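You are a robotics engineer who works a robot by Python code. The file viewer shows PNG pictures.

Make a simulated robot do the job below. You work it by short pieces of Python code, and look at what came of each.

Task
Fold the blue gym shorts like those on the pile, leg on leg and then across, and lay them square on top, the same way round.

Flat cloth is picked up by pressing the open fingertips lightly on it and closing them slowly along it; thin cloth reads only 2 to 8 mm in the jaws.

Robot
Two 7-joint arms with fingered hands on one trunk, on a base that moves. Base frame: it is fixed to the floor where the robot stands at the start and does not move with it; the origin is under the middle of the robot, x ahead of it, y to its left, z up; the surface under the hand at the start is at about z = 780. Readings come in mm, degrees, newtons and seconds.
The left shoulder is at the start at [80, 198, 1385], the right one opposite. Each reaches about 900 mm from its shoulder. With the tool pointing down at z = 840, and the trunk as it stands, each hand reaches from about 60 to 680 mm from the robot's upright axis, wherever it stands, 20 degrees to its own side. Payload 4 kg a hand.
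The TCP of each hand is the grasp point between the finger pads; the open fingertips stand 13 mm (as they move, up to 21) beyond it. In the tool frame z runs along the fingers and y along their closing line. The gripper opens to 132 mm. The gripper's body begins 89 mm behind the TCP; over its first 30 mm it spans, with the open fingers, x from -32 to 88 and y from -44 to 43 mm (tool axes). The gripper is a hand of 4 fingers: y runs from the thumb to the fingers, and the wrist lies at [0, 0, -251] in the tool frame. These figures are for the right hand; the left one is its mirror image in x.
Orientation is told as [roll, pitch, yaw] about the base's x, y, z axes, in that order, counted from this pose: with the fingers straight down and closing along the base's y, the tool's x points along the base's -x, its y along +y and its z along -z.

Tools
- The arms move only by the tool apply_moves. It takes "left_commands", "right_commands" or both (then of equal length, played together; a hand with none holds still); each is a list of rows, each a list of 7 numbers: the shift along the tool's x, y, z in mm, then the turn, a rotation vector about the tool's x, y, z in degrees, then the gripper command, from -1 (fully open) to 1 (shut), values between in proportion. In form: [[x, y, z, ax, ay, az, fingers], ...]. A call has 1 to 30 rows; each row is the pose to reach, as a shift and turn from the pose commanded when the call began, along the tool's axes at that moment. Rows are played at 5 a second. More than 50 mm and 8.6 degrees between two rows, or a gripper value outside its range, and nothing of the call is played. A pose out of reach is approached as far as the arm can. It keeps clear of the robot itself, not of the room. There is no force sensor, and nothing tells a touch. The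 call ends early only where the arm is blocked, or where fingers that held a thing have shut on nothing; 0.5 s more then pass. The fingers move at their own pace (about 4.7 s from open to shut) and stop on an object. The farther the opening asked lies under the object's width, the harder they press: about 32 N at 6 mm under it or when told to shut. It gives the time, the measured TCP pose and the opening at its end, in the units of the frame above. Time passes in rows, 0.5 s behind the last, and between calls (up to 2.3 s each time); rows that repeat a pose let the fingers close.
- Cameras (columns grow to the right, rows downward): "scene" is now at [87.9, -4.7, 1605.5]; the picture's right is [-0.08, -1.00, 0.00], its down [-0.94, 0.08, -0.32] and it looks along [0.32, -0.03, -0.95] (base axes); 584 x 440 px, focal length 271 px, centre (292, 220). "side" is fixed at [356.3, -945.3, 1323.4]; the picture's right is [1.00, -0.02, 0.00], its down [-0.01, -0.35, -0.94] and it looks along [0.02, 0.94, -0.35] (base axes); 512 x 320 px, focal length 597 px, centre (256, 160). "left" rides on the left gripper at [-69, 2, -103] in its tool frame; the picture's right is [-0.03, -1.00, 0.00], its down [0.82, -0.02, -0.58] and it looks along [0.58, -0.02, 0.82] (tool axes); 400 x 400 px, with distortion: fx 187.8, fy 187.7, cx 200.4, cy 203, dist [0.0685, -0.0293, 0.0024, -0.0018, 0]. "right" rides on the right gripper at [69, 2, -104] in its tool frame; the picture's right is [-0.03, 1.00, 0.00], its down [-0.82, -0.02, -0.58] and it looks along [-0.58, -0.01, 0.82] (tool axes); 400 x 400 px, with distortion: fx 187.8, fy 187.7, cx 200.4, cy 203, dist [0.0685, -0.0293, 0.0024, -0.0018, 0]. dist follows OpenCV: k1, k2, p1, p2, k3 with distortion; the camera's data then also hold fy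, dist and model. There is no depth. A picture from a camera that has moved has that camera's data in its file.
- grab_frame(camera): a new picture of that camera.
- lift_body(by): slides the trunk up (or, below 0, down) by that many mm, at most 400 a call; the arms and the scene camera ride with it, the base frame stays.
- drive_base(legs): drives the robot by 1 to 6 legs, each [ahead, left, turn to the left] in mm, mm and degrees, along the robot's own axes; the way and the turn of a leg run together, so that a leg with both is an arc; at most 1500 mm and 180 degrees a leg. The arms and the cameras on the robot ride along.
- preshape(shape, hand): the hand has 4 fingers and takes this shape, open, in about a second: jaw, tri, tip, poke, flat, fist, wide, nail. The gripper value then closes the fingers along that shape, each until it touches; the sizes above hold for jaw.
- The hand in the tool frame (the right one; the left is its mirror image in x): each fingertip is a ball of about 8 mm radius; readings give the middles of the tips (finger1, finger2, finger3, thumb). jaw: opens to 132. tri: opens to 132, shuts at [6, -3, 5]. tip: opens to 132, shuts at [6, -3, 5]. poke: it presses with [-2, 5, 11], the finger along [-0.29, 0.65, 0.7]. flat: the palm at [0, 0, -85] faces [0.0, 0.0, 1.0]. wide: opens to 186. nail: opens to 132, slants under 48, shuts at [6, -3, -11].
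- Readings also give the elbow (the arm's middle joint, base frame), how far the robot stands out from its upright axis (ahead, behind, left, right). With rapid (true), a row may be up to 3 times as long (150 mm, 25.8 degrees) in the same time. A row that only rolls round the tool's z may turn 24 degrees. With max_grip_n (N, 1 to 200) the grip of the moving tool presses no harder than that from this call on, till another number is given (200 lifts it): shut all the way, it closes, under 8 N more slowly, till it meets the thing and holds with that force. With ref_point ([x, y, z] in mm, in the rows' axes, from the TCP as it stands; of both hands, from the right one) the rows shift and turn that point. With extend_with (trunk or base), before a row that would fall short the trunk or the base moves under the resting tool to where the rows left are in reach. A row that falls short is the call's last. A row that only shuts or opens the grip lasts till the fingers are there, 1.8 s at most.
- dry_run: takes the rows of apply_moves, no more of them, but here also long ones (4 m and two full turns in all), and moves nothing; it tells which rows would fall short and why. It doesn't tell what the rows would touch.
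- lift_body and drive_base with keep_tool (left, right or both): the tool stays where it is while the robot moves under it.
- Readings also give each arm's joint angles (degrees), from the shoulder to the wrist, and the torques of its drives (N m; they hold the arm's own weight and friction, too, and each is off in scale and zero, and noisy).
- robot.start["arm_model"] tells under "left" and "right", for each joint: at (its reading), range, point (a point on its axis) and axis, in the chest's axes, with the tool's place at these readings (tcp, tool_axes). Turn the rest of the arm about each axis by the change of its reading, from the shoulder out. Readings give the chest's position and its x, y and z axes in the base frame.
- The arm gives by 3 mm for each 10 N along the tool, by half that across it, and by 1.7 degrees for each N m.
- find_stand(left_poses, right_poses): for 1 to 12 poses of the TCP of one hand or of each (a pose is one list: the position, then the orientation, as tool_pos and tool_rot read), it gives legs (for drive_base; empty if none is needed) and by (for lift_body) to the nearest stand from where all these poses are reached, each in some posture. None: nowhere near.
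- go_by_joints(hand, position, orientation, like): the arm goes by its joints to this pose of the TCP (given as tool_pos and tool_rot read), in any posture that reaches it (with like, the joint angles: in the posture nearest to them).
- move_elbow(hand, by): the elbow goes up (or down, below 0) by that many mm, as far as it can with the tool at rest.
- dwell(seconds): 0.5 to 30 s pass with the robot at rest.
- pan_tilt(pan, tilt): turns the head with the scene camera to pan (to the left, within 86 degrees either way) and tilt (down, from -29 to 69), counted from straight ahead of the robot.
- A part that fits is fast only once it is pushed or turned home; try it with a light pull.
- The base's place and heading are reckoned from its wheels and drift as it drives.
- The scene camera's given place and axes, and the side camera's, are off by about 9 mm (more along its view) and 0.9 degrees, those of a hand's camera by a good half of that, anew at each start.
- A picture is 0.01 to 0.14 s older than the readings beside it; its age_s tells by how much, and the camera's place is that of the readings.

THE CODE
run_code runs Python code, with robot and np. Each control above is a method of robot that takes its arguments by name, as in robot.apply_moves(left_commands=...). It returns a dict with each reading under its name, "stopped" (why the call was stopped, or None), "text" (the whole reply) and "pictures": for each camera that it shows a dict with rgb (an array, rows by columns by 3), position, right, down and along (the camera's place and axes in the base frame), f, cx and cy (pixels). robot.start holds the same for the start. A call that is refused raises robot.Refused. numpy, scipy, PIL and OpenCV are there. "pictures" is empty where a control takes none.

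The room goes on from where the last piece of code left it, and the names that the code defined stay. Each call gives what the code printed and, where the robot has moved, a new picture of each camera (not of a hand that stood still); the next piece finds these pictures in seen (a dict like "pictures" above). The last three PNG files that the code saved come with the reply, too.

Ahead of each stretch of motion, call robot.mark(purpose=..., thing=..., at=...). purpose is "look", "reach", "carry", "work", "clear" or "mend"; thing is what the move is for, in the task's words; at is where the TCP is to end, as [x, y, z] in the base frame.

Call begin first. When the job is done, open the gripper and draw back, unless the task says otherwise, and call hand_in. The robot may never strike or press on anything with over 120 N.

Request:
begin()

```text
The code runs in /workdir/runs/start0.
t: 0.0
left_tool_pos: [353.0, 160.7, 1010.4]
left_tool_rot: [0.1, 0.1, -0.1]
left_width: 132.0
left_shape: jaw
left_fingertips: [[-17.5, 73.8, 4.4], [18.9, 73.5, 4.7], [18.0, -74.5, 5.4], [-18.0, -74.2, 5.2]]
left_joint angles: [-7.7, -54.5, 86.8, 82.9, 114.2, 154.6, -148.1]
left_joint torques: [-0.65, 2.72, 9.24, 6.43, -0.05, -0.08, -0.1]
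left_elbow: [64.0, 200.0, 1165.0]
right_tool_pos: [348.6, -171.2, 1035.1]
right_tool_rot: [0.0, 0.0, 0.0]
right_width: 132.0
right_shape: jaw
right_fingertips: [[17.7, 74.3, 4.8], [-18.1, 75.0, 4.3], [-17.2, -74.1, 5.4], [18.4, -74.2, 5.4]]
right_joint angles: [-5.6, -57.3, 91.4, 83.9, 105.8, 163.8, 21.5]
right_joint torques: [-0.5, 1.68, 11.98, 6.53, -0.05, 0.11, -0.02]
right_elbow: [63.0, -199.0, 1175.0]
trunk travel left (down, up): [-794.0, 46.0]
robot x, y, heading: [0.4, -0.7, -0.1]
stands out: [450.0, 280.0, 280.0, 280.0]
chest position: [1.0, -0.0, 1384.7]
chest axes: [[1.0, 0.0, -0.0007], [0.0, 1.0, 0.0], [0.0007, 0.0, 1.0]]
head pan, tilt: [-4.6, 71.1]
at 0 s; pictures: scene, right, left, side
```

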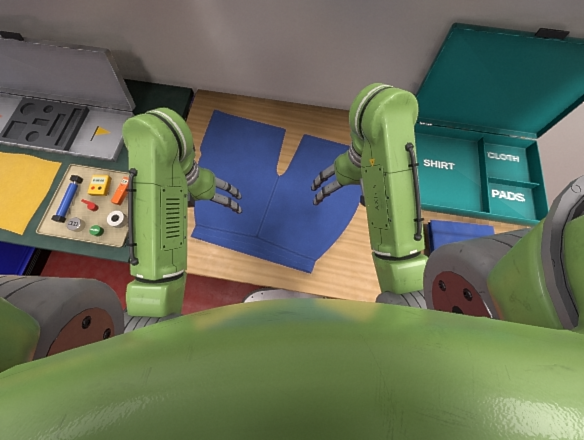

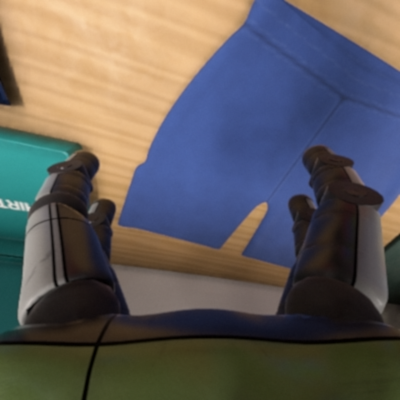

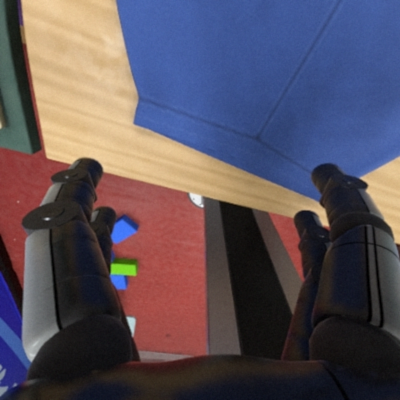

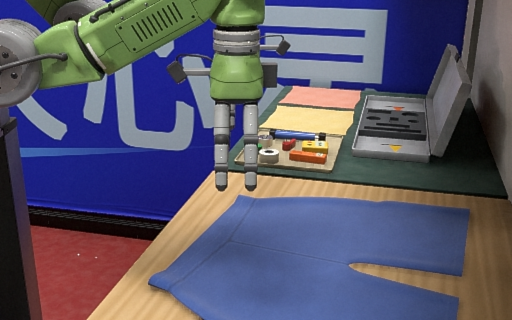

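```python
from PIL import Image
import cv2
S=robot.start
print(S.keys())
for k,p in S['pictures'].items():
    print(k,{a:b for a,b in p.items() if a!='rgb'})
def save(rgb,name,sc=3,box=None):
    im=Image.fromarray(np.asarray(rgb).astype(np.uint8))
    if box: im=im.crop(box)
    im=im.resize((int(im.width*sc),int(im.height*sc)),Image.LANCZOS); im.save(name)
save(S['pictures']['scene']['rgb'],'a.png',3,(130,40,584,330))
save(S['pictures']['side']['rgb'],'b.png',2.5)
save(S['pictures']['right']['rgb'],'c.png',2.5)
print(S['arm_model'])
```

```text
dict_keys(['stopped', 'text', 't', 'left_tool_pos', 'left_tool_rot', 'left_width', 'left_shape', 'left_fingertips', 'left_joint angles', 'left_joint torques', 'left_elbow', 'right_tool_pos', 'right_tool_rot', 'right_width', 'right_shape', 'right_fingertips', 'right_joint angles', 'right_joint torques', 'right_elbow', 'trunk travel left (down, up)', 'robot x, y, heading', 'stands out', 'chest position', 'chest axes', 'head pan, tilt', 'pictures', 'arm_model'])
scene {'position': array([  87.9,   -4.7, 1605.5]), 'right': array([-0.0807, -0.9967,  0.    ]), 'down': array([-0.9434,  0.0764, -0.3228]), 'along': array([ 0.3217, -0.0261, -0.9465]), 'f': 270.6, 'cx': 292.0, 'cy': 220.0, 'age_s': 0.046}
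right {'position': array([ 278.5, -169.4, 1138.1]), 'right': array([0.0243, 0.9997, 0.    ]), 'down': array([ 0.8174, -0.0198,  0.5758]), 'along': array([ 0.5757, -0.014 , -0.8176]), 'f': 187.8, 'cx': 200.4, 'cy': 203.0, 'fy': 187.7, 'dist': array([ 0.0685, -0.0293,  0.0024, -0.0018,  0.    ]), 'model': 'radial', 'age_s': 0.05}
left {'position': array([ 423. ,  161.7, 1114.1]), 'right': array([ 0.024 , -0.9997, -0.0012]), 'down': array([-0.8144, -0.0203,  0.5801]), 'along': array([-0.5799, -0.0129, -0.8146]), 'f': 187.8, 'cx': 200.4, 'cy': 203.0, 'fy': 187.7, 'dist': array([ 0.0685, -0.0293,  0.0024, -0.0018,  0.    ]), 'model': 'radial', 'age_s': 0.048}
side {'position': array([ 356.3, -945.3, 1323.4]), 'right': array([ 0.9998, -0.0189,  0.    ]), 'down': array([-0.0066, -0.3512, -0.9363]), 'along': array([ 0.0177,  0.9361, -0.3513]), 'f': 597.1, 'cx': 256.0, 'cy': 160.0, 'age_s': 0.025}
{'left': {'at': [-7.74, -54.45, 86.79, 82.9, 114.2, 154.61, -148.13], 'range': [[-107.0, 107.0], [-66.0, 124.0], [-26.0, 95.0], [2.0, 147.0], [-164.0, 164.0], [-164.0, 164.0], [-172.0, 172.0]], 'point': [[78.9, 197.6, 100.2], [79.0, 197.6, 0.2], [-56.3, 216.0, -97.5], [62.9, 199.8, -220.1], [165.7, 185.8, -210.9], [351.6, 160.5, -122.3], [351.6, 160.6, -192.3]], 'axis': [[-0.0007, 0.0, 1.0], [-0.1348, -0.9909, -0.0001], [-0.1348, -0.9909, -0.0001], [-0.1348, -0.9909, -0.0001], [-0.8959, 0.1219, -0.4271], [-0.7346, 0.4581, 0.5006], [0.0, -0.0008, 1.0]], 'slides': [False, False, False, False, False, False, False], 'tcp': [351.5, 160.7, -373.7], 'tool_axes': [[-1.0, 0.0017, 0.0], [0.0017, 1.0, 0.0008], [0.0, 0.0008, -1.0]]}, 'right': {'at': [-5.65, -57.25, 91.42, 83.87, 105.83, 163.83, 21.47], 'range': [[-107.0, 107.0], [-66.0, 124.0], [-26.0, 95.0], [2.0, 147.0], [-164.0, 164.0], [-164.0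, 164.0], [-172.0, 172.0]], 'point': [[78.9, -197.5, 100.2], [79.0, -197.5, 0.2], [-61.5, -211.4, -90.8], [62.1, -199.2, -209.4], [164.7, -189.0, -195.2], [346.9, -171.0, -97.6], [346.9, -171.1, -167.6]], 'axis': [[0.0007, 0.0, -1.0], [0.0984, -0.9951, 0.0001], [0.0984, -0.9951, 0.0001], [0.0984, -0.9951, 0.0001], [0.8781, 0.0869, 0.4706], [0.8061, 0.317, -0.4997], [0.0008, -0.0005, -1.0]], 'slides': [False, False, False, False, False, False, False], 'tcp': [347.1, -171.1, -348.9], 'tool_axes': [[-1.0, -0.0004, -0.0007], [-0.0004, 1.0, -0.0005], [0.0008, -0.0005, -1.0]]}}
at 0 s; pictures: a.png, b.png, c.png
```

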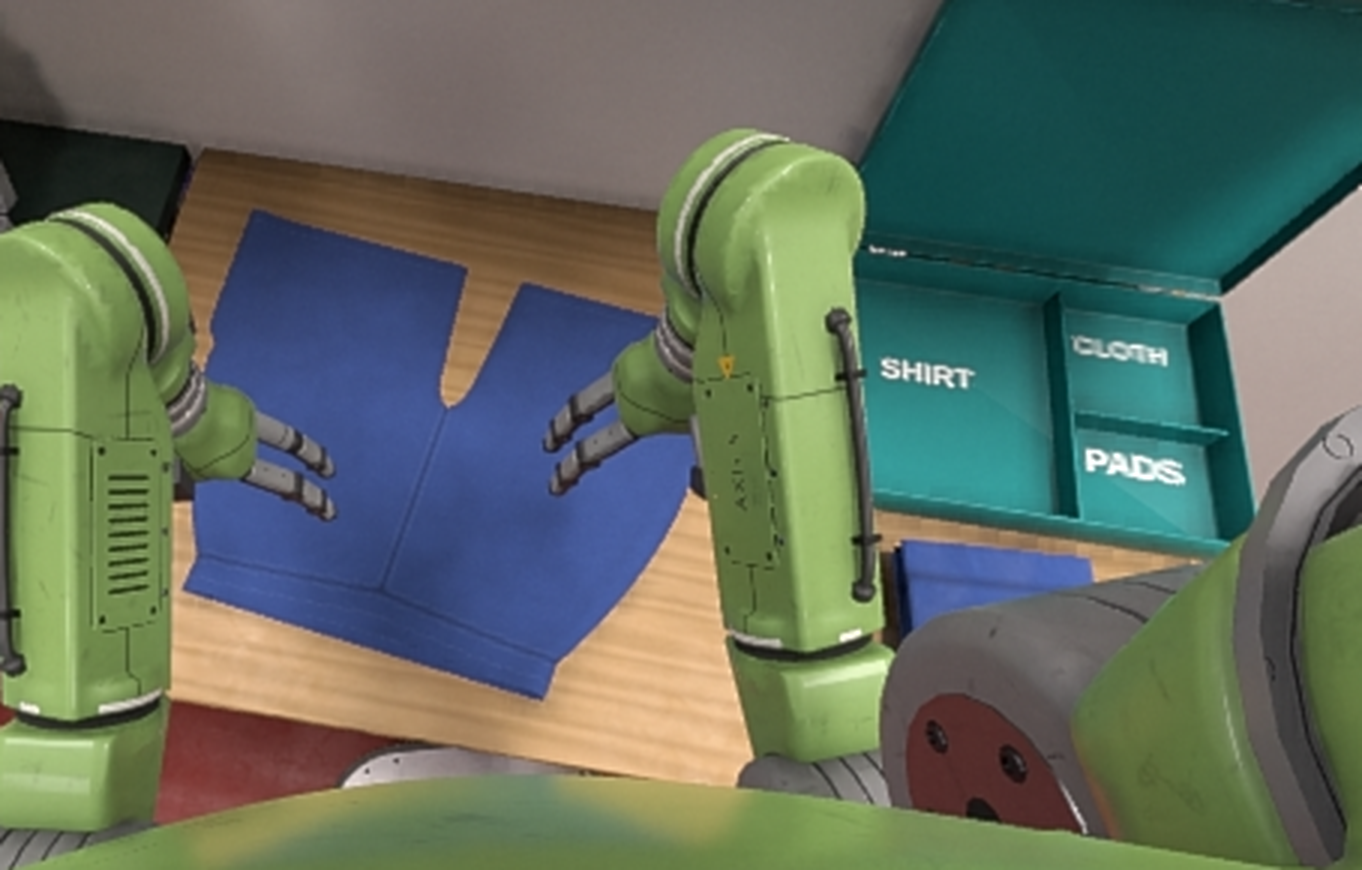

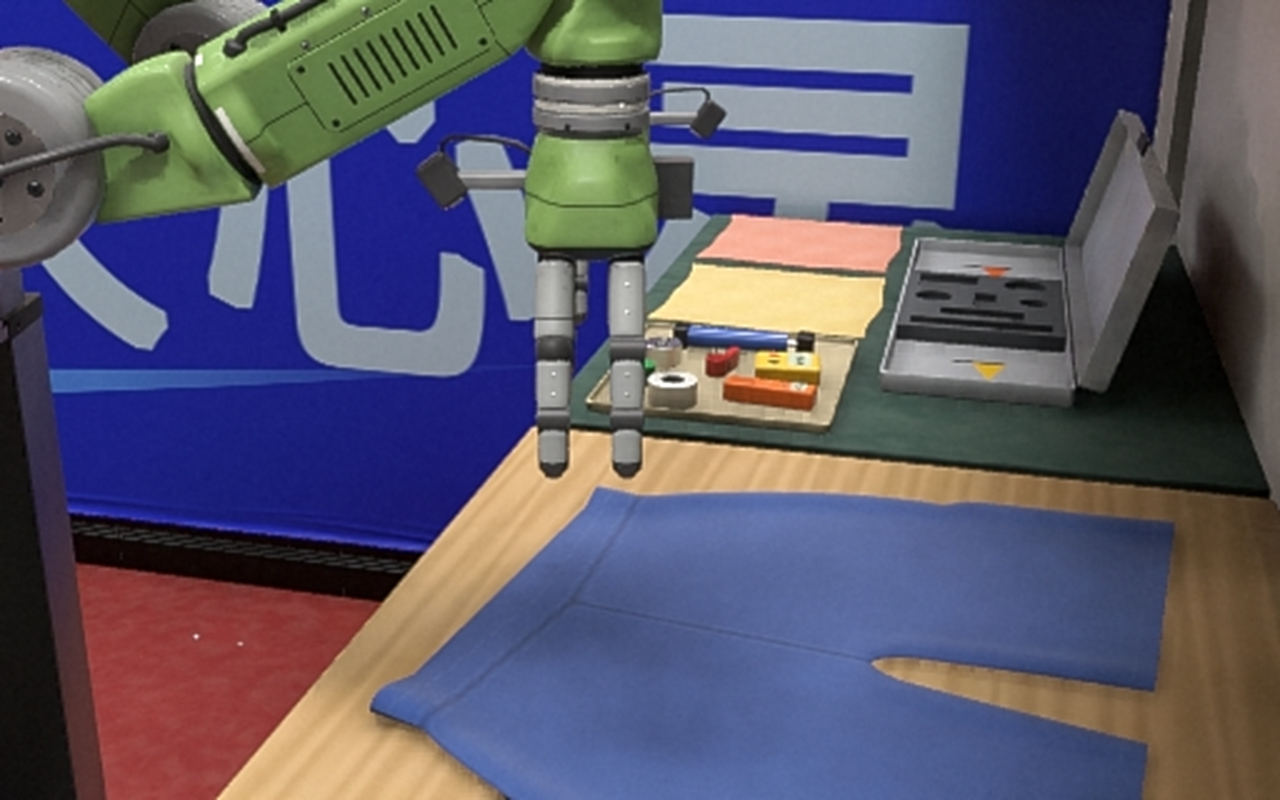

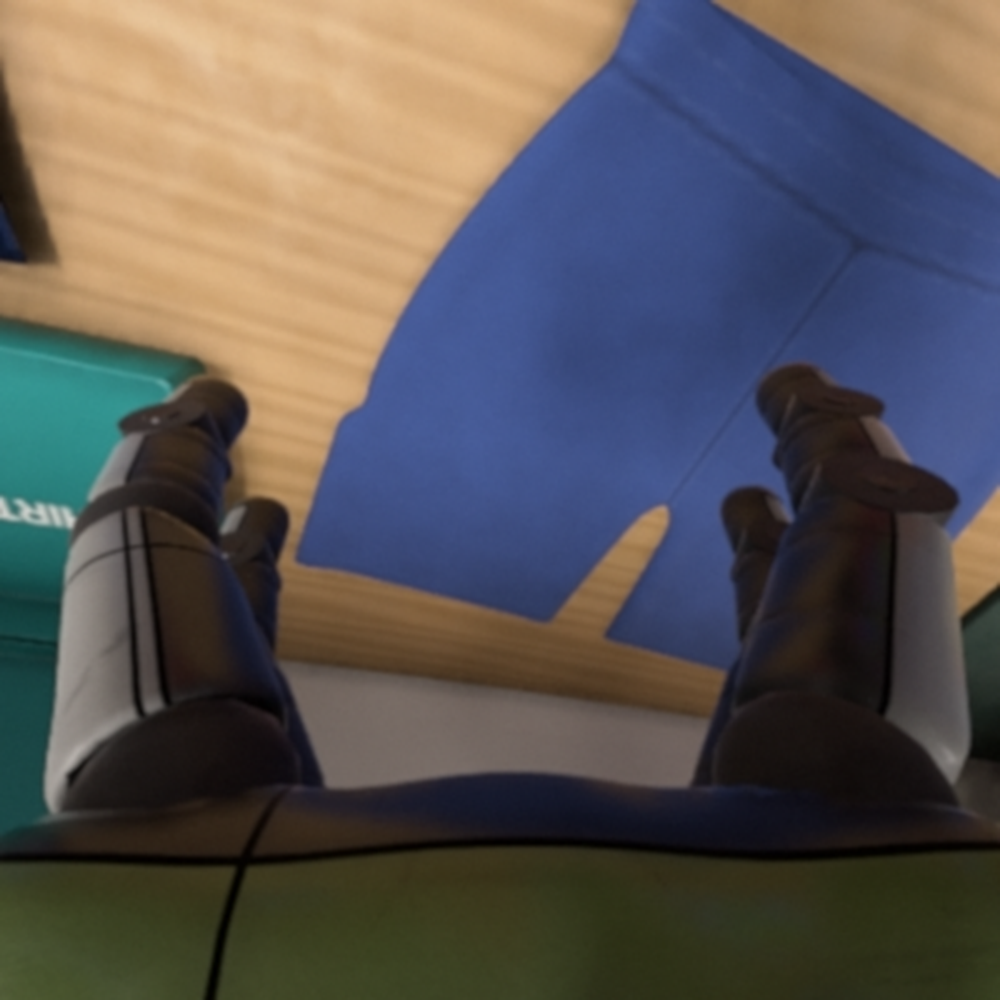

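```python
from scipy.spatial.transform import Rotation as Rot
def proj(p,P):
    P=np.asarray(P,float); d=P-p['position']
    X=d@p['right'];Y=d@p['down'];Z=d@p['along']
    x=X/Z;y=Y/Z
    if 'dist' in p:
        k1,k2,p1,p2,k3=p['dist']; r2=x*x+y*y
        f=1+k1*r2+k2*r2*r2+k3*r2**3
        xd=x*f+2*p1*x*y+p2*(r2+2*x*x); yd=y*f+p1*(r2+2*y*y)+2*p2*x*y
        bad=(r2>3.2)|(Z<=0)
        x=np.where(bad,1e3,xd);y=np.where(bad,1e3,yd)
    else:
        x=np.where(Z<=0,1e3,x)
    return np.stack([p['f']*x+p['cx'],p.get('fy',p['f'])*y+p['cy']],-1)
def ray(p,u,v):
    if 'dist' in p:
        K=np.array([[p['f'],0,p['cx']],[0,p['fy'],p['cy']],[0,0,1]])
        x,y=cv2.undistortPoints(np.array([[[u,v]]],float),K,np.array(p['dist']))[0,0]
    else: x=(u-p['cx'])/p['f'];y=(v-p['cy'])/p['f']
    return x*p['right']+y*p['down']+p['along']
def bp(p,u,v,z=780):
    d=ray(p,u,v);t=(z-p['position'][2])/d[2];return p['position']+t*d
def ortho(p,name=None,z=780,xr=(50,850),yr=(-750,450),s=1.0,grid=50):
    xs=np.arange(xr[1],xr[0],-1/s);ys=np.arange(yr[1],yr[0],-1/s)
    X,Y=np.meshgrid(xs,ys,indexing='ij')
    uv=proj(p,np.stack([X,Y,np.full_like(X,z)],-1)).astype(np.float32)
    im=cv2.remap(np.asarray(p['rgb']).astype(np.uint8),uv[...,0],uv[...,1],cv2.INTER_CUBIC)
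    im=np.ascontiguousarray(im)
    if grid:
        ov=im.copy()
        for x in range(int(np.ceil(xr[0]/grid))*grid,int(xr[1]),grid):
            r=int(round((xr[1]-x)*s));cv2.line(ov,(0,r),(im.shape[1],r),(255,255,255),1)
        for y in range(int(np.ceil(yr[0]/grid))*grid,int(yr[1]),grid):
            c=int(round((yr[1]-y)*s));cv2.line(ov,(c,0),(c,im.shape[0]),(255,255,255),1)
        im=cv2.addWeighted(im,0.8,ov,0.2,0)
        for x in range(int(np.ceil(xr[0]/grid))*grid,int(xr[1]),grid):
            r=int(round((xr[1]-x)*s));cv2.putText(im,str(x),(2,r-2),0,0.4,(255,255,0),1)
        for y in range(int(np.ceil(yr[0]/grid))*grid,int(yr[1]),grid):
            c=int(round((yr[1]-y)*s));cv2.putText(im,str(y),(c+2,12),0,0.4,(255,255,0),1)
    if name: Image.fromarray(im).save(name)
    return im
P0=S['pictures']
ortho(P0['scene'],'a.png');ortho(P0['right'],'b.png');ortho(P0['side'],'c.png')
```

```text
at 0 s; pictures: a.png, b.png, c.png
```

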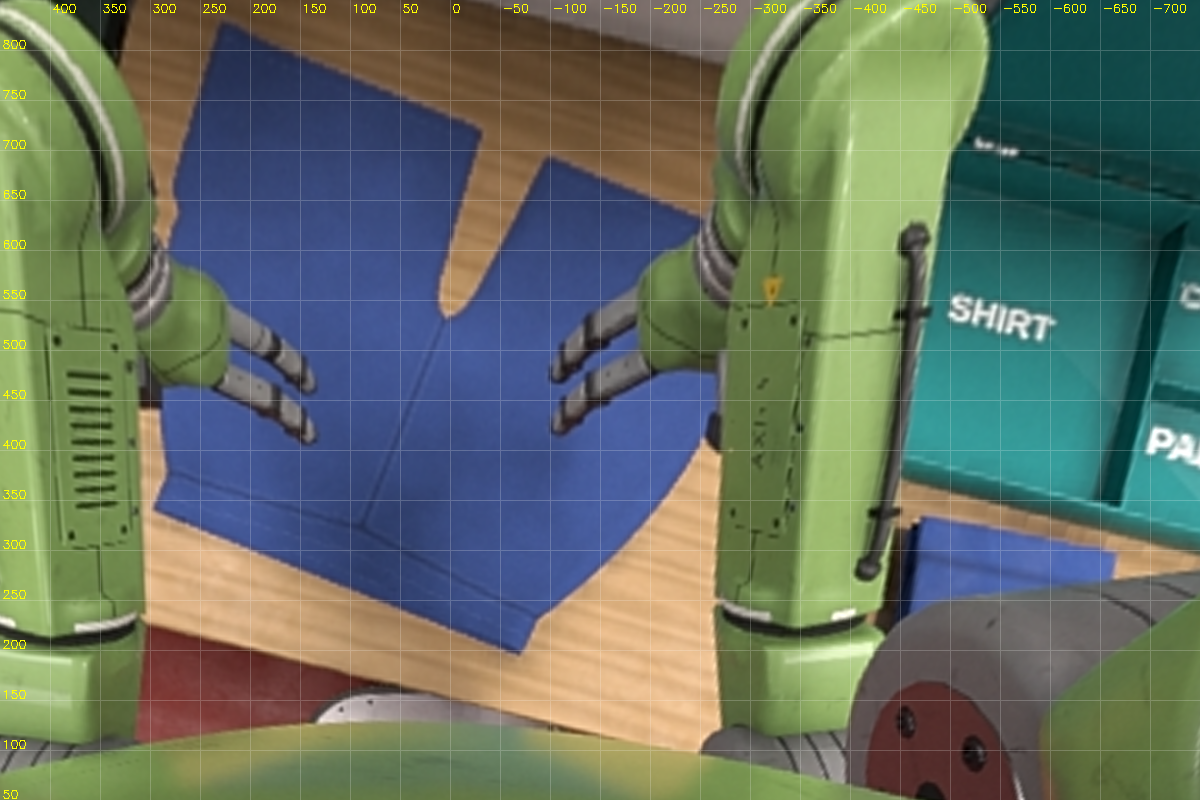

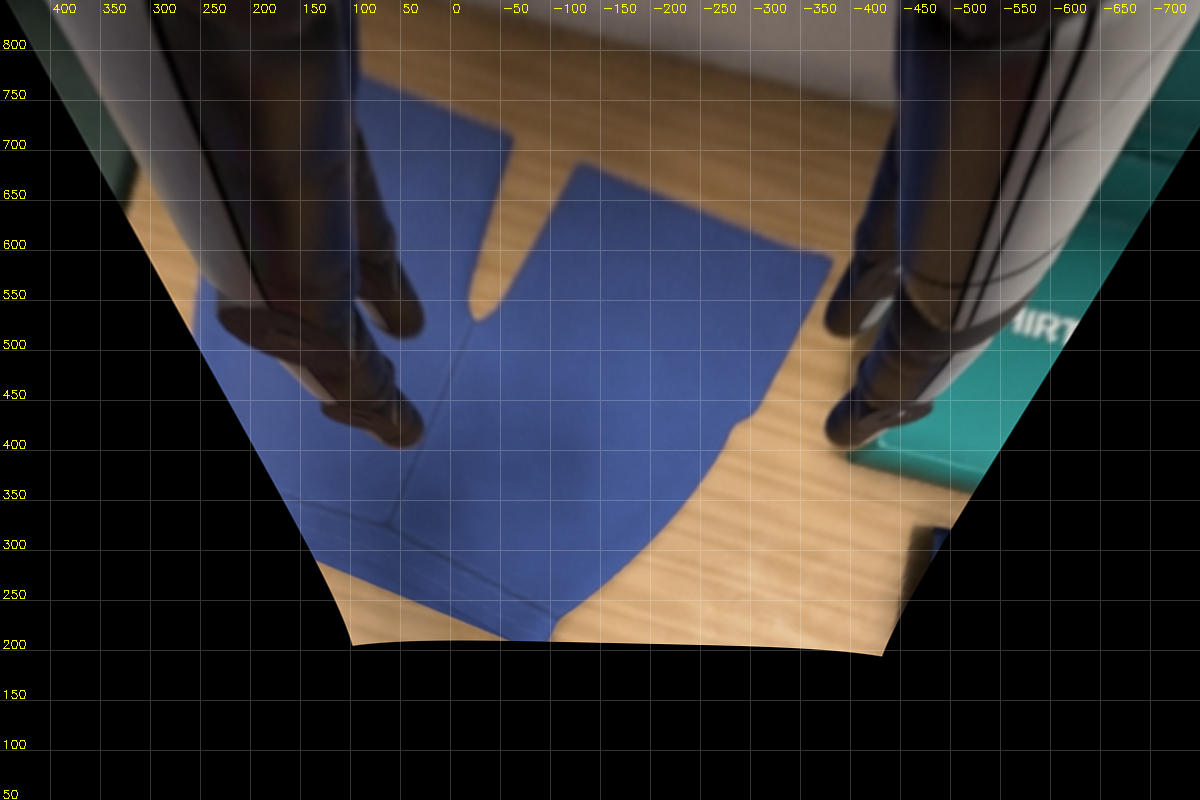

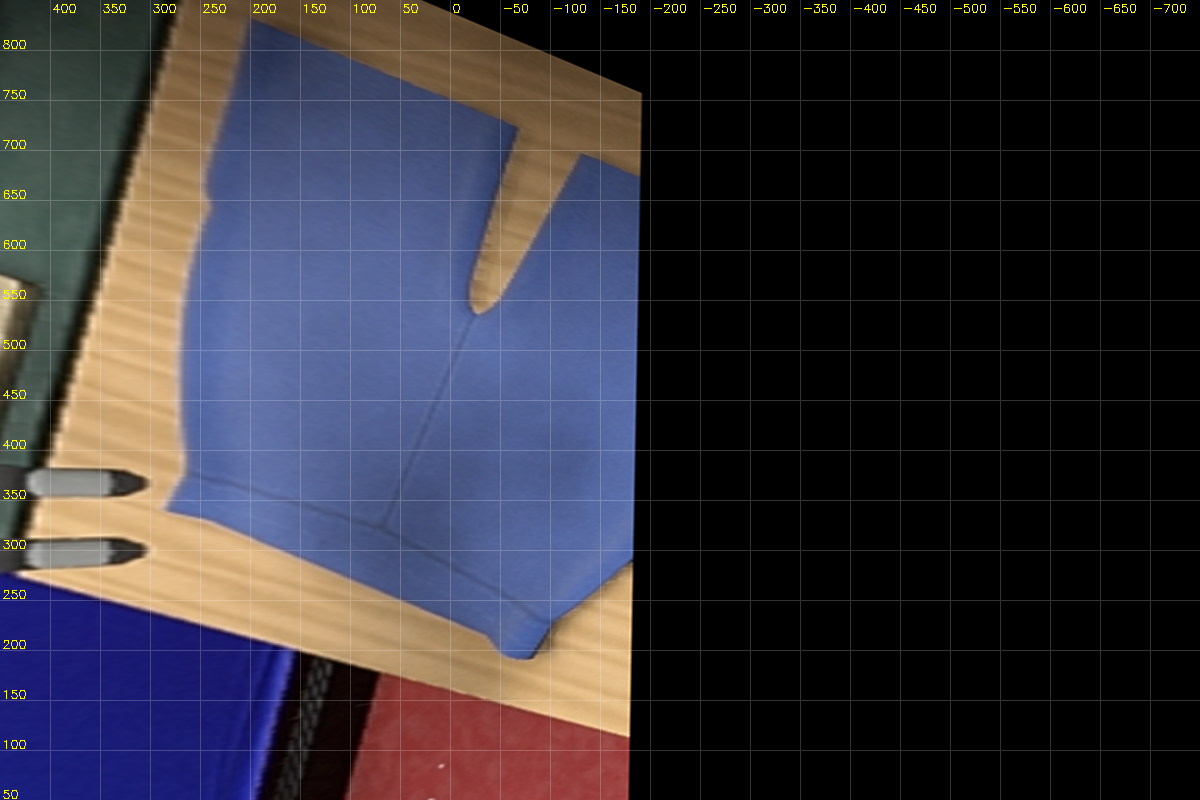

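```python
from scipy.spatial.transform import Slerp
from scipy.interpolate import PchipInterpolator, CubicSpline
R0=np.diag([-1.,1,-1])
def RM(rpy): return Rot.from_euler('xyz',rpy,degrees=True).as_matrix()@R0
def RPY(R): return Rot.from_matrix(R@R0.T).as_euler('xyz',degrees=True)
last=S
CMD={h:(np.array(S[h+'_tool_pos'],float),RM(S[h+'_tool_rot'])) for h in('left','right')}
GR={'left':-1.,'right':-1.}
def sync(r,hands=('left','right')):
    for h in hands: CMD[h]=(np.array(r[h+'_tool_pos'],float),RM(r[h+'_tool_rot']))
def g_of(w): return float(np.clip(1-2*w/132.,-1,1))
def rows_of(h,poses):
    p0,Ra=CMD[h];out=[]
    for p,R,g in poses:
        out.append([*map(float,Ra.T@(np.asarray(p)-p0)),*map(float,Rot.from_matrix(Ra.T@R).as_rotvec(degrees=True)),float(g)])
    return out
def path(h,wps,n,ease=True,ts=None):
    # wps: list of (pos,R,g); smooth through them from the commanded pose
    p0,Ra=CMD[h]
    Ps=np.array([p0]+[np.asarray(w[0],float) for w in wps]);Rs=[Ra]+[w[1] for w in wps];G=[GR[h]]+[w[2] for w in wps]
    if ts is None:
        d=[max(np.linalg.norm(Ps[i+1]-Ps[i]),5.5*np.degrees(Rot.from_matrix(Rs[i].T@Rs[i+1]).magnitude()),1) for i in range(len(wps))]
        ts=np.r_[0,np.cumsum(d)];ts=ts/ts[-1]
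    s=np.arange(1,n+1)/n
    if ease: s=0.45*s+0.55*(1-np.cos(np.pi*s))/2
    s=np.clip(s,0,1)
    P=PchipInterpolator(ts,Ps)(s);RR=Slerp(ts,Rot.from_matrix(np.array(Rs)))(s).as_matrix();gg=np.interp(s,ts,G)
    return [(P[i],RR[i],gg[i]) for i in range(n)]
def brief(r):
    print('t',r.get('t'),'stopped',r.get('stopped'))
    for h in('left','right'):
        print(h,r[h+'_tool_pos'],r[h+'_tool_rot'],'w',r[h+'_width'],'elbow',r[h+'_elbow'],'q',r[h+'_joint angles'])
        print('   tips',r[h+'_fingertips'],'tq',r[h+'_joint torques'])
    print('base',r['robot x, y, heading'],'chest',r['chest position'])
def play(L=None,Rr=None,dry=False,**kw):
    global last
    a={}
    if L is not None:a['left_commands']=rows_of('left',L)
    if Rr is not None:a['right_commands']=rows_of('right',Rr)
    if dry:
        r=robot.dry_run(**a);print(r['text']);return r
    r=robot.apply_moves(**a,**kw);last=r
    for h,q in(('left',L),('right',Rr)):
        if q is not None: CMD[h]=(np.array(q[-1][0],float),q[-1][1]);GR[h]=q[-1][2]
    if r['stopped']: print(r['text'])
    brief(r);return r
q=path('right',[([255,-405,1050],RM([0,0,-100]),-1)],16)
play(Rr=q,dry=True)
sd=P0['side']
for u,v in[(17,120),(42,319),(5,130)]:
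    d=ray(sd,u,v)
    print([np.round(sd['position']+d*(y-sd['position'][1])/d[1]) for y in(-60,0,60)])
ortho(P0['left'],'a.png')
```

```text
right hand would fall short: row 5, 6, 7, 8, 9, 10, 11, 12, 13, 14, 15, 16 (row 5: the arm would meet the robot's body; short by 11.0 mm and 4.0 degrees; no clear posture reaches the last pose from here; it does with the base 0.0 mm ahead and 100.0 to the left; it does with the tool turned by [-3.0, -15.0, 0.0] degrees about the base axes; with extend_with the robot looks for a place from which the rows are in reach)
right fingertips at the last pose, as now bent (base frame): [[330.0, -400.0, 1046.0], [324.0, -436.0, 1046.0], [178.0, -410.0, 1046.0], [185.0, -374.0, 1046.0]]
[array([   7.,  -60., 1059.]), array([ -17.,    0., 1041.]), array([ -41.,   60., 1023.])]
[array([ -1., -60., 697.]), array([-25.,   0., 655.]), array([-49.,  60., 612.])]
[array([ -14.,  -60., 1043.]), array([ -39.,    0., 1024.]), array([ -64.,   60., 1005.])]
at 0 s; pictures: scene, side, a.png
```

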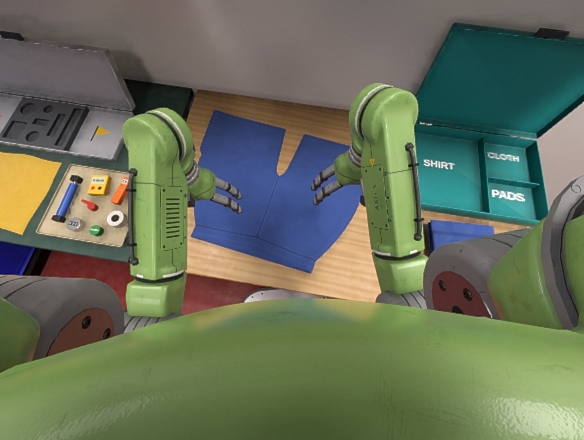

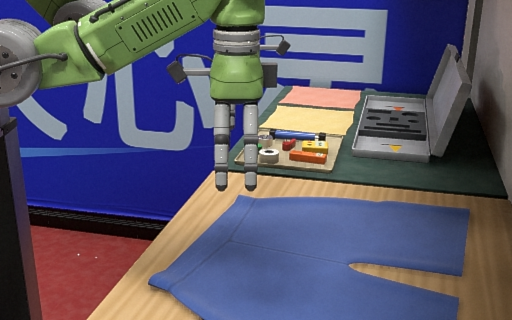

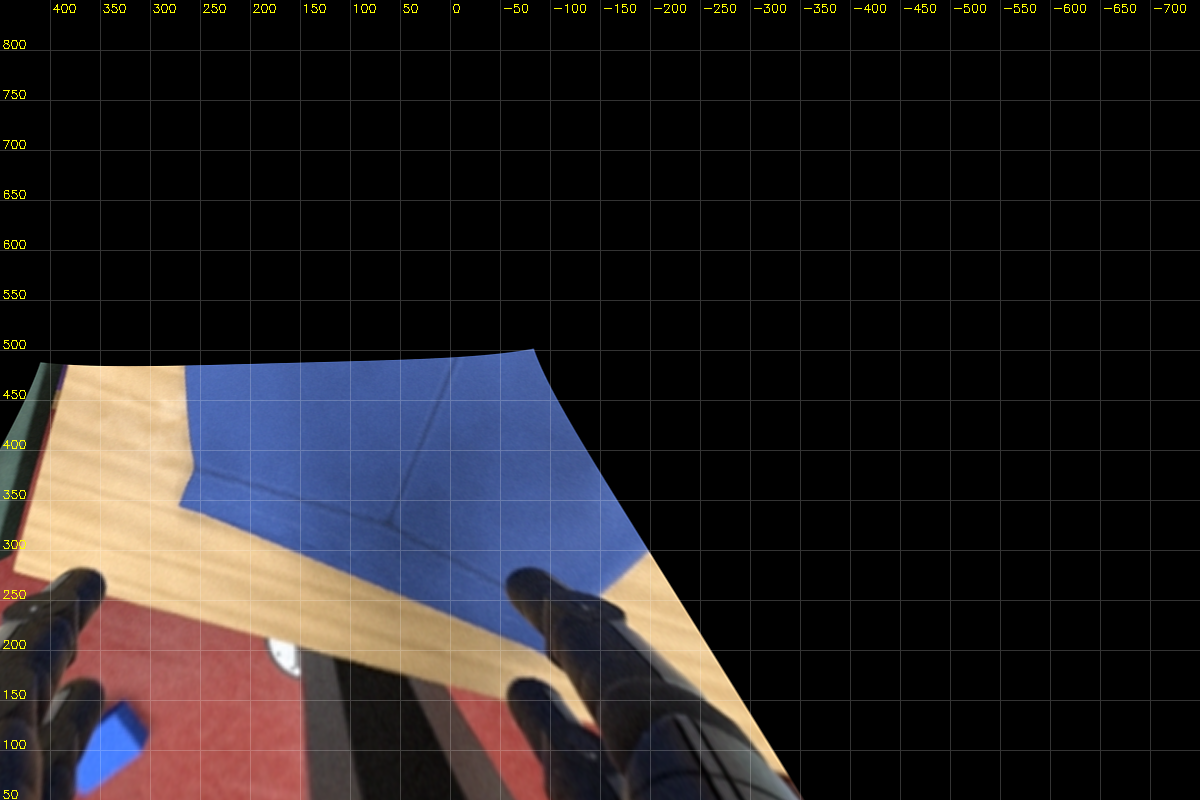

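```python
for pos,rp in[([340,-400,1020],[0,0,-120]),([300,-430,1010],[0,0,-110]),([380,-380,1020],[0,0,-120]),([280,-450,1020],[0,0,-100])]:
    print(pos,rp);q=path('right',[(pos,RM(rp),-1)],20);play(Rr=q,dry=True)
```

```text
[340, -400, 1020] [0, 0, -120]
right hand would fall short: row 7, 8, 9, 10, 11, 12, 13, 14, 15, 16, 17, 18, 19, 20 (row 7: the arm would meet the robot's body; short by 16.0 mm and 8.0 degrees; another posture of the arm reaches the last pose; with extend_with the robot looks for a place from which the rows are in reach)
right fingertips at the last pose, as now bent (base frame): [[412.0, -421.0, 1016.0], [394.0, -453.0, 1016.0], [266.0, -379.0, 1016.0], [284.0, -347.0, 1015.0]]
[300, -430, 1010] [0, 0, -110]
right hand would fall short: row 6, 7, 8, 9, 10, 11, 12, 13, 14, 15, 16, 17, 18, 19, 20 (row 6: the arm would meet the robot's body; short by 12.0 mm and 5.0 degrees; another posture of the arm reaches the last pose; with extend_with the robot looks for a place from which the rows are in reach)
right fingertips at the last pose, as now bent (base frame): [[375.0, -438.0, 1006.0], [363.0, -472.0, 1006.0], [224.0, -422.0, 1006.0], [236.0, -388.0, 1006.0]]
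[380, -380, 1020] [0, 0, -120]
right hand would fall short: row 7, 8, 9, 10, 11, 12, 13, 14, 15, 16, 17, 18, 19, 20 (row 7: the arm would meet the robot's body; short by 9.0 mm and 5.0 degrees; another posture of the arm reaches the last pose; with extend_with the robot looks for a place from which the rows are in reach)
right fingertips at the last pose, as now bent (base frame): [[452.0, -401.0, 1016.0], [434.0, -433.0, 1016.0], [306.0, -359.0, 1015.0], [324.0, -327.0, 1015.0]]
[280, -450, 1020] [0, 0, -100]
right hand would fall short: row 6, 7, 8, 9, 10, 11, 12, 13, 14, 15, 16, 17, 18, 19, 20 (row 6: the arm would meet the robot's body; short by 18.0 mm and 6.0 degrees; another posture of the arm reaches the last pose; with extend_with the robot looks for a place from which the rows are in reach)
right fingertips at the last pose, as now bent (base frame): [[355.0, -445.0, 1016.0], [349.0, -481.0, 1016.0], [203.0, -455.0, 1016.0], [210.0, -419.0, 1016.0]]
at 0 s; pictures: scene, side
```

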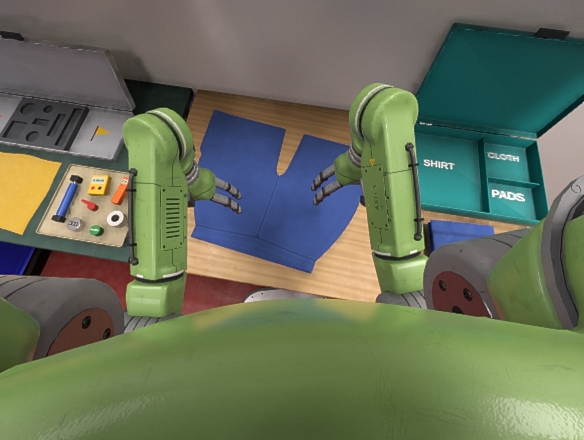

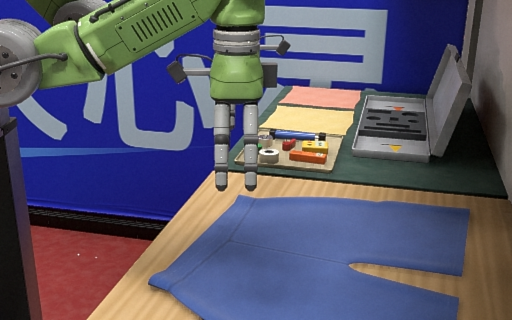

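```python
AM=S['arm_model']
def fk(h,q,allp=False):
    m=AM[h];R=np.eye(3);t=np.zeros(3);pts=[]
    for i in range(7):
        p=np.array(m['point'][i]);a=np.array(m['axis'][i]);a=a/np.linalg.norm(a)
        pts.append(R@p+t)
        Ri=Rot.from_rotvec(a*np.radians(q[i]-m['at'][i])).as_matrix()
        t=R@(p-Ri@p)+t;R=R@Ri
    P=R@np.array(m['tcp'])+t;T=R@np.array(m['tool_axes']).T
    return (P,T,np.array(pts)) if allp else (P,T)
def dry(L=None,Rr=None):
    a={}
    if L is not None:a['left_commands']=rows_of('left',L)
    if Rr is not None:a['right_commands']=rows_of('right',Rr)
    r=robot.dry_run(**a);print('\n'.join(l for l in r['text'].split('\n') if 'fingertips' not in l));return r
for w in[[([430,-260,1000],RM([0,0,-45]),-1),([400,-400,1000],RM([0,0,-125]),-1)],
         [([450,-260,1020],RM([0,0,-45]),-1),([400,-420,1020],RM([0,0,-130]),-1)],
         [([400,-260,980],RM([0,0,-45]),-1),([340,-420,980],RM([0,0,-120]),-1)]]:
    print([x[0] for x in w]);q=path('right',w,22);r=dry(Rr=q)
print(r.keys())
```

```text
[[430, -260, 1000], [400, -400, 1000]]
every row is in reach
[[450, -260, 1020], [400, -420, 1020]]
every row is in reach
[[400, -260, 980], [340, -420, 980]]
every row is in reach
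dict_keys(['stopped', 'text', 'every row is in reach', 'right fingertips at the last pose, as now bent (base frame)', 'pictures'])
at 0 s; pictures: scene, side
```

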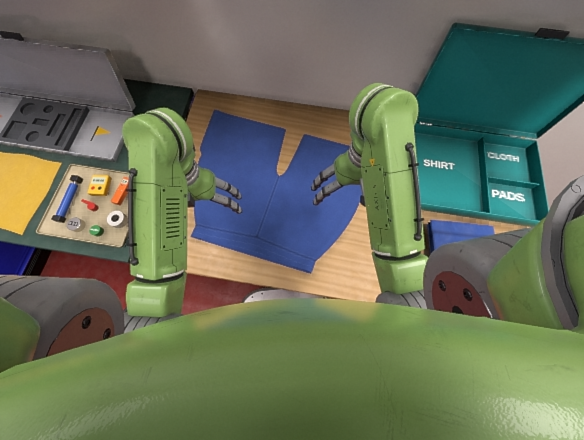

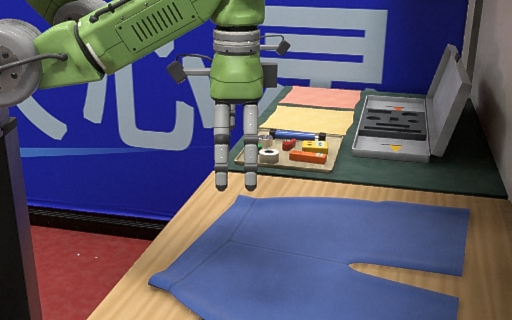

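```python
w=[([400,-260,995],RM([0,0,-45]),-1),([325,-430,1000],RM([0,0,-120]),-1)]
q=path('right',w,22);r=dry(Rr=q)
if 'every row is in reach' in r['text']:
    robot.mark(purpose='look',thing='the pile of folded shorts',at=[325,-430,1000])
    r=play(Rr=q)
    P1=r['pictures']
    save(P1['right']['rgb'],'a.png',2.5)
    ortho(P1['right'],'b.png',z=810,xr=(-50,450),yr=(-850,-300),s=2)
```

```text
every row is in reach
t 5.4 stopped None
left [353.1, 160.2, 1010.7] [0.1, 0.1, -0.1] w 132.0 elbow [64.0, 200.0, 1166.0] q [-7.7, -54.1, 86.1, 83.1, 114.5, 154.3, -147.8]
   tips [[-17.5, 73.8, 4.4], [18.9, 73.5, 4.7], [18.0, -74.5, 5.4], [-18.0, -74.2, 5.2]] tq [-0.66, 2.59, 9.13, 6.52, -0.05, -0.08, -0.11]
right [325.1, -429.8, 1000.4] [0.1, 0.1, -120.0] w 132.0 elbow [117.0, -232.0, 1139.0] q [43.6, -30.8, 71.3, 77.8, 105.0, 165.0, 91.3]
   tips [[17.7, 74.3, 4.8], [-18.1, 75.0, 4.3], [-17.2, -74.1, 5.4], [18.4, -74.2, 5.4]] tq [-0.67, 4.46, 12.53, 6.51, -0.03, 0.11, 0.01]
base [0.4, -0.7, -0.1] chest [1.3, -0.7, 1387.3]
Traceback (most recent call last):
  File "code6", line 8, in <module>
    save(P1['right']['rgb'],'a.png',2.5)
         ~~^^^^^^^^^
KeyError: 'right'
at 5 s; pictures: scene, right, side
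```

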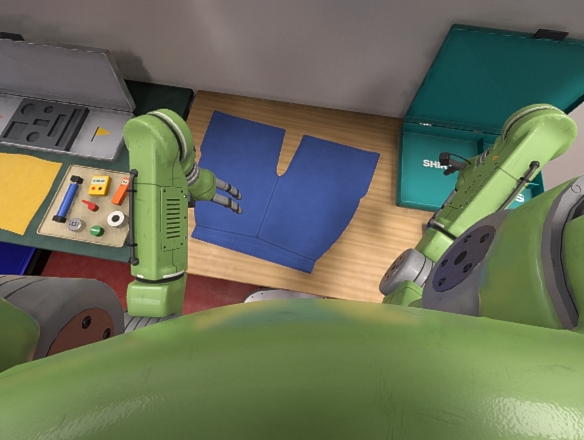

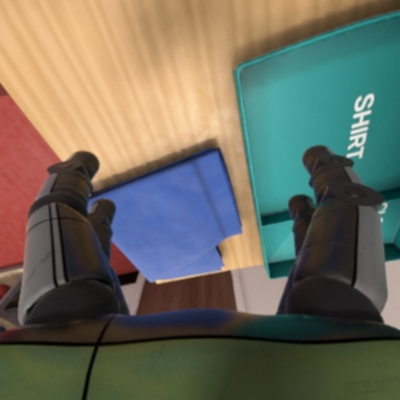

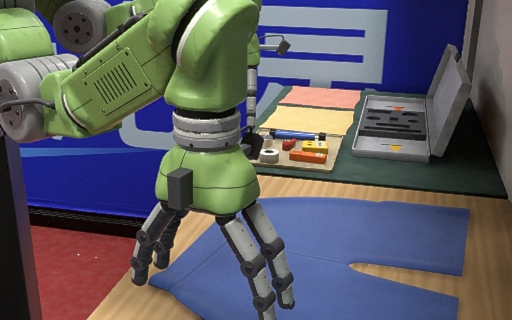

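```python
P1=dict(seen)
save(P1['right']['rgb'],'a.png',6,(70,130,270,300))
ortho(P1['right'],'b.png',z=805,xr=(-50,450),yr=(-850,-300),s=2)
ortho(P1['scene'],'c.png',xr=(100,900),yr=(-550,450),s=1.2)
```

```text
at 5 s; pictures: a.png, b.png, c.png
```

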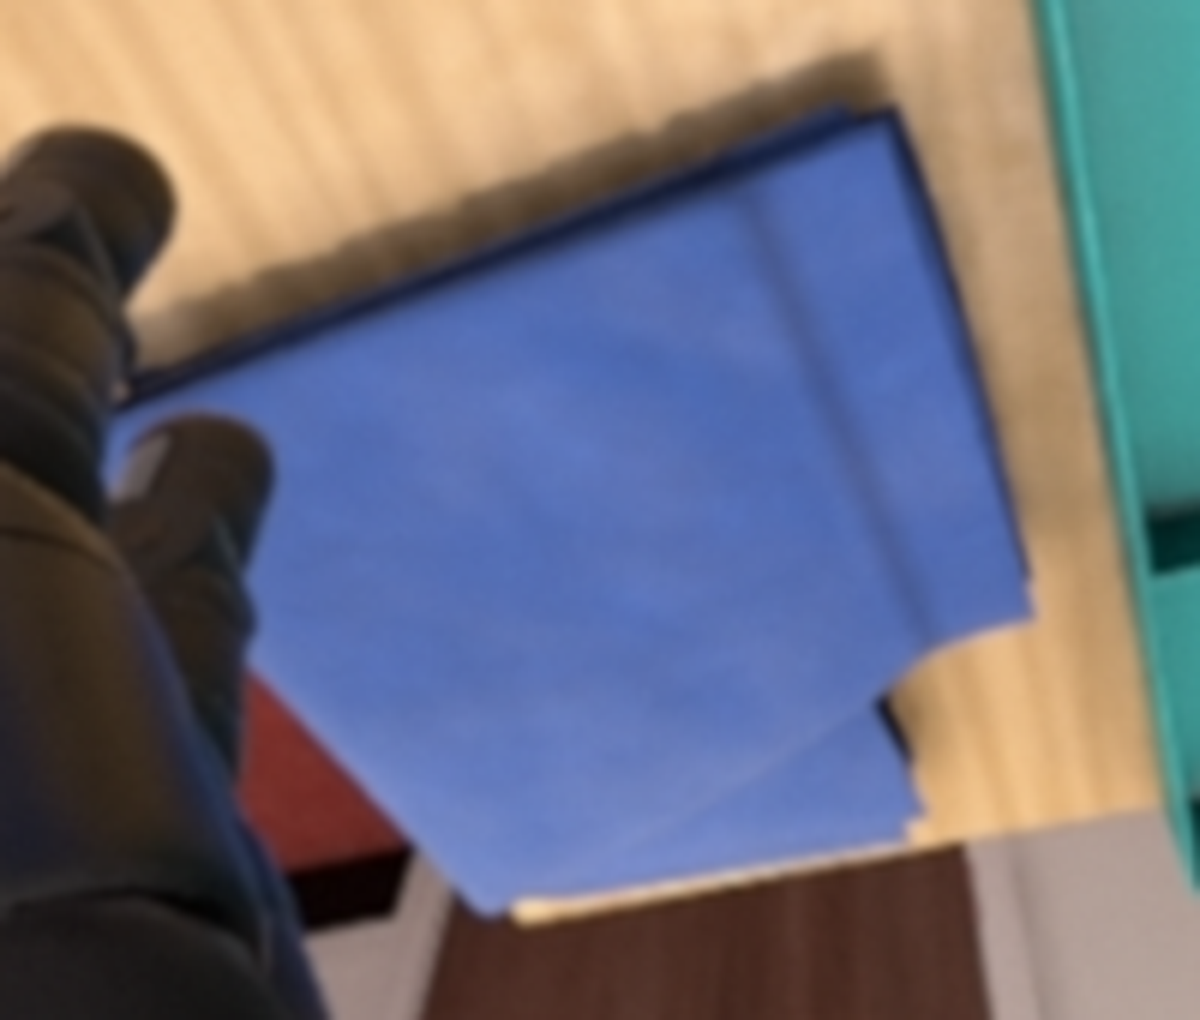

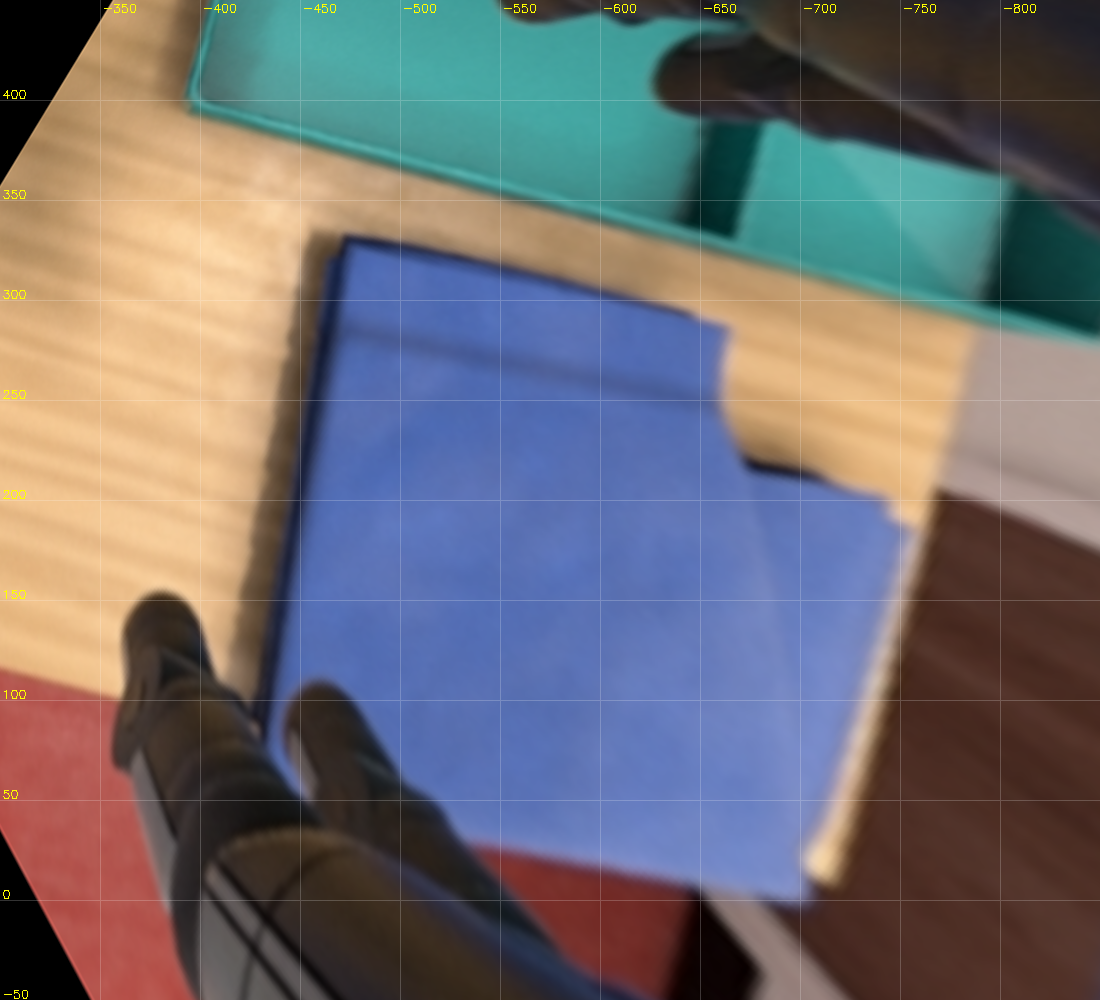

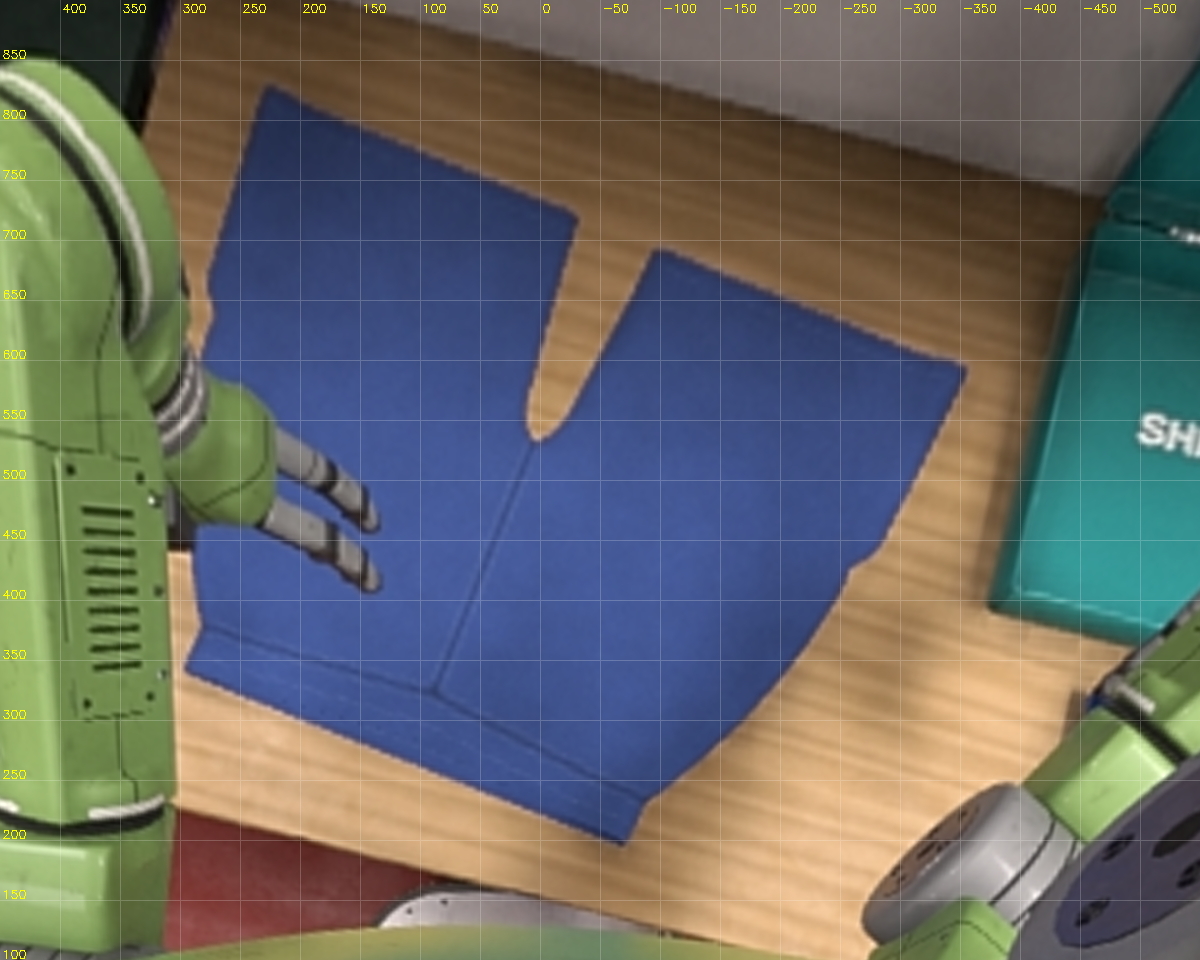

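```python
from scipy.optimize import least_squares
TH=-22.7
O=np.array([267.,92.]);U=np.array([np.cos(np.radians(TH)),np.sin(np.radians(TH))]);V=np.array([-U[1],U[0]])
def W(u,v,z): return np.r_[O+u*U+v*V,z]
def uv(p): d=np.asarray(p)[:2]-O;return np.array([d@U,d@V])
def Rz(a): return Rot.from_euler('z',a,degrees=True).as_matrix()
def ik(h,pos,R,base,cz,q0):
    Rb=Rz(base[2]);c=np.array([base[0],base[1],cz]);p=Rb.T@(np.asarray(pos)-c);Rl=Rb.T@R
    rg=np.array(AM[h]['range']);q0=np.clip(np.array(q0,float),rg[:,0]+.1,rg[:,1]-.1)
    def f(q):
        P,T=fk(h,q);return np.r_[P-p,200*Rot.from_matrix(T@Rl.T).as_rotvec(),0.01*(q-q0)]
    s=least_squares(f,q0,bounds=(rg[:,0],rg[:,1]))
    P,T,pts=fk(h,s.x,True)
    return s.x,np.linalg.norm(s.fun[:6]),(Rb@pts.T).T+c
def segd(A,B):
    a=np.concatenate([np.linspace(A[i],A[i+1],12) for i in range(len(A)-1)]);b=np.concatenate([np.linspace(B[i],B[i+1],12) for i in range(len(B)-1)])
    return np.linalg.norm(a[:,None]-b[None],axis=2).min()
def chk(seq,cz,ql,qr):
    for base,(pl,Rl),(pr,Rr) in seq:
        ql,el,A=ik('left',pl,Rl,base,cz,ql);qr,er,B=ik('right',pr,Rr,base,cz,qr)
        print(base,'L',np.round(ql),round(el,1),'elb',np.round(A[3]),'| R',np.round(qr),round(er,1),'elb',np.round(B[3]),'gap',round(segd(np.r_[A[1:],[pl]],np.r_[B[1:],[pr]])))
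    return ql,qr
def RT(yaw,roll=0,pitch=0): return RM([roll,pitch,yaw])
Ry=RT(TH)
b1=(75,95,28);b2=(4,40,5)
seq=[(b1,(W(28,160,850),Ry),(W(449,278,850),Ry)),(b1,(W(28,160,800),Ry),(W(449,278,800),Ry)),(b1,(W(28,85,890),Ry),(W(449,170,960),Ry)),
(b2,(W(28,-85,890),RT(TH-23)),(W(449,-170,960),RT(TH-23))),(b2,(W(28,-130,805),Ry),(W(449,-250,810),RT(TH,30)))]
for cz in(1235,1265):
    print(cz);chk(seq,cz,last['left_joint angles'],S['right_joint angles'])
print(RT(TH,30)[:,2])
save(P1['scene']['rgb'],'a.png',8,(200,270,350,320))
save(P0['left']['rgb'],'b.png',2.5)
```

```text
1235
(75, 95, 28) L [ -42.  -45.   86.   73.  118.  150. -160.] 0.0 elb [  70.  302. 1013.] | R [  6.  44.  21.  35. 136. 126.  90.] 0.0 elb [ 503.   63. 1080.] gap 209
(75, 95, 28) L [ -42.  -41.   74.   75.  126.  140. -152.] 0.0 elb [ 64. 304. 988.] | R [  6.  46.  14.  33. 142. 115.  96.] 0.0 elb [ 503.   63. 1068.] gap 213
(75, 95, 28) L [ -56.  -48.   95.   70.  109.  160. -155.] 0.0 elb [  72.  296. 1035.] | R [ 15.  22.  74.  15. 122. 145.  68.] 0.0 elb [ 457.    9. 1133.] gap 177
(4, 40, 5) L [ -56.  -48.   95.   70.  109.  160. -155.] 0.0 elb [  79.  227. 1034.] | R [ 15.  22.  74.  15. 122. 145.  68.] 0.0 elb [ 323. -188. 1133.] gap 177
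(4, 40, 5) L [ -63.  -31.   66.   78.  121.  147. -114.] 0.0 elb [ 85. 212. 974.] | R [ 38.  17.  41.  42. 164. 129.  40.] 0.0 elb [ 277. -263. 1015.] gap 171
1265
(75, 95, 28) L [ -42.  -42.   78.   75.  123.  144. -155.] 0.0 elb [  66.  303. 1026.] | R [  6.  45.  18.  33. 140. 119.  94.] 0.0 elb [ 503.   62. 1103.] gap 210
(75, 95, 28) L [ -42.  -38.   68.   76.  131.  134. -148.] 0.0 elb [  61.  304. 1005.] | R [  6.  49.   9.  30. 146. 107. 100.] 0.0 elb [ 506.   64. 1097.] gap 221
(75, 95, 28) L [ -56.  -47.   89.   72.  117.  151. -147.] 0.0 elb [  67.  299. 1051.] | R [ 15.  19.  71.  19. 125. 141.  71.] 0.0 elb [ 455.    8. 1144.] gap 177
(4, 40, 5) L [ -56.  -47.   89.   72.  117.  151. -147.] 0.0 elb [  76.  231. 1051.] | R [ 15.  19.  71.  19. 125. 141.  71.] 0.0 elb [ 320. -188. 1144.] gap 177
(4, 40, 5) L [ -63.  -33.   66.   74.  129.  136. -106.] 0.0 elb [  82.  218. 1002.] | R [ 38.  24.  20.  56. 164. 129.  40.] 0.0 elb [ 277. -263. 1015.] gap 178
[ 0.19295302  0.46126904 -0.8660254 ]
at 5 s; pictures: a.png, b.png
```

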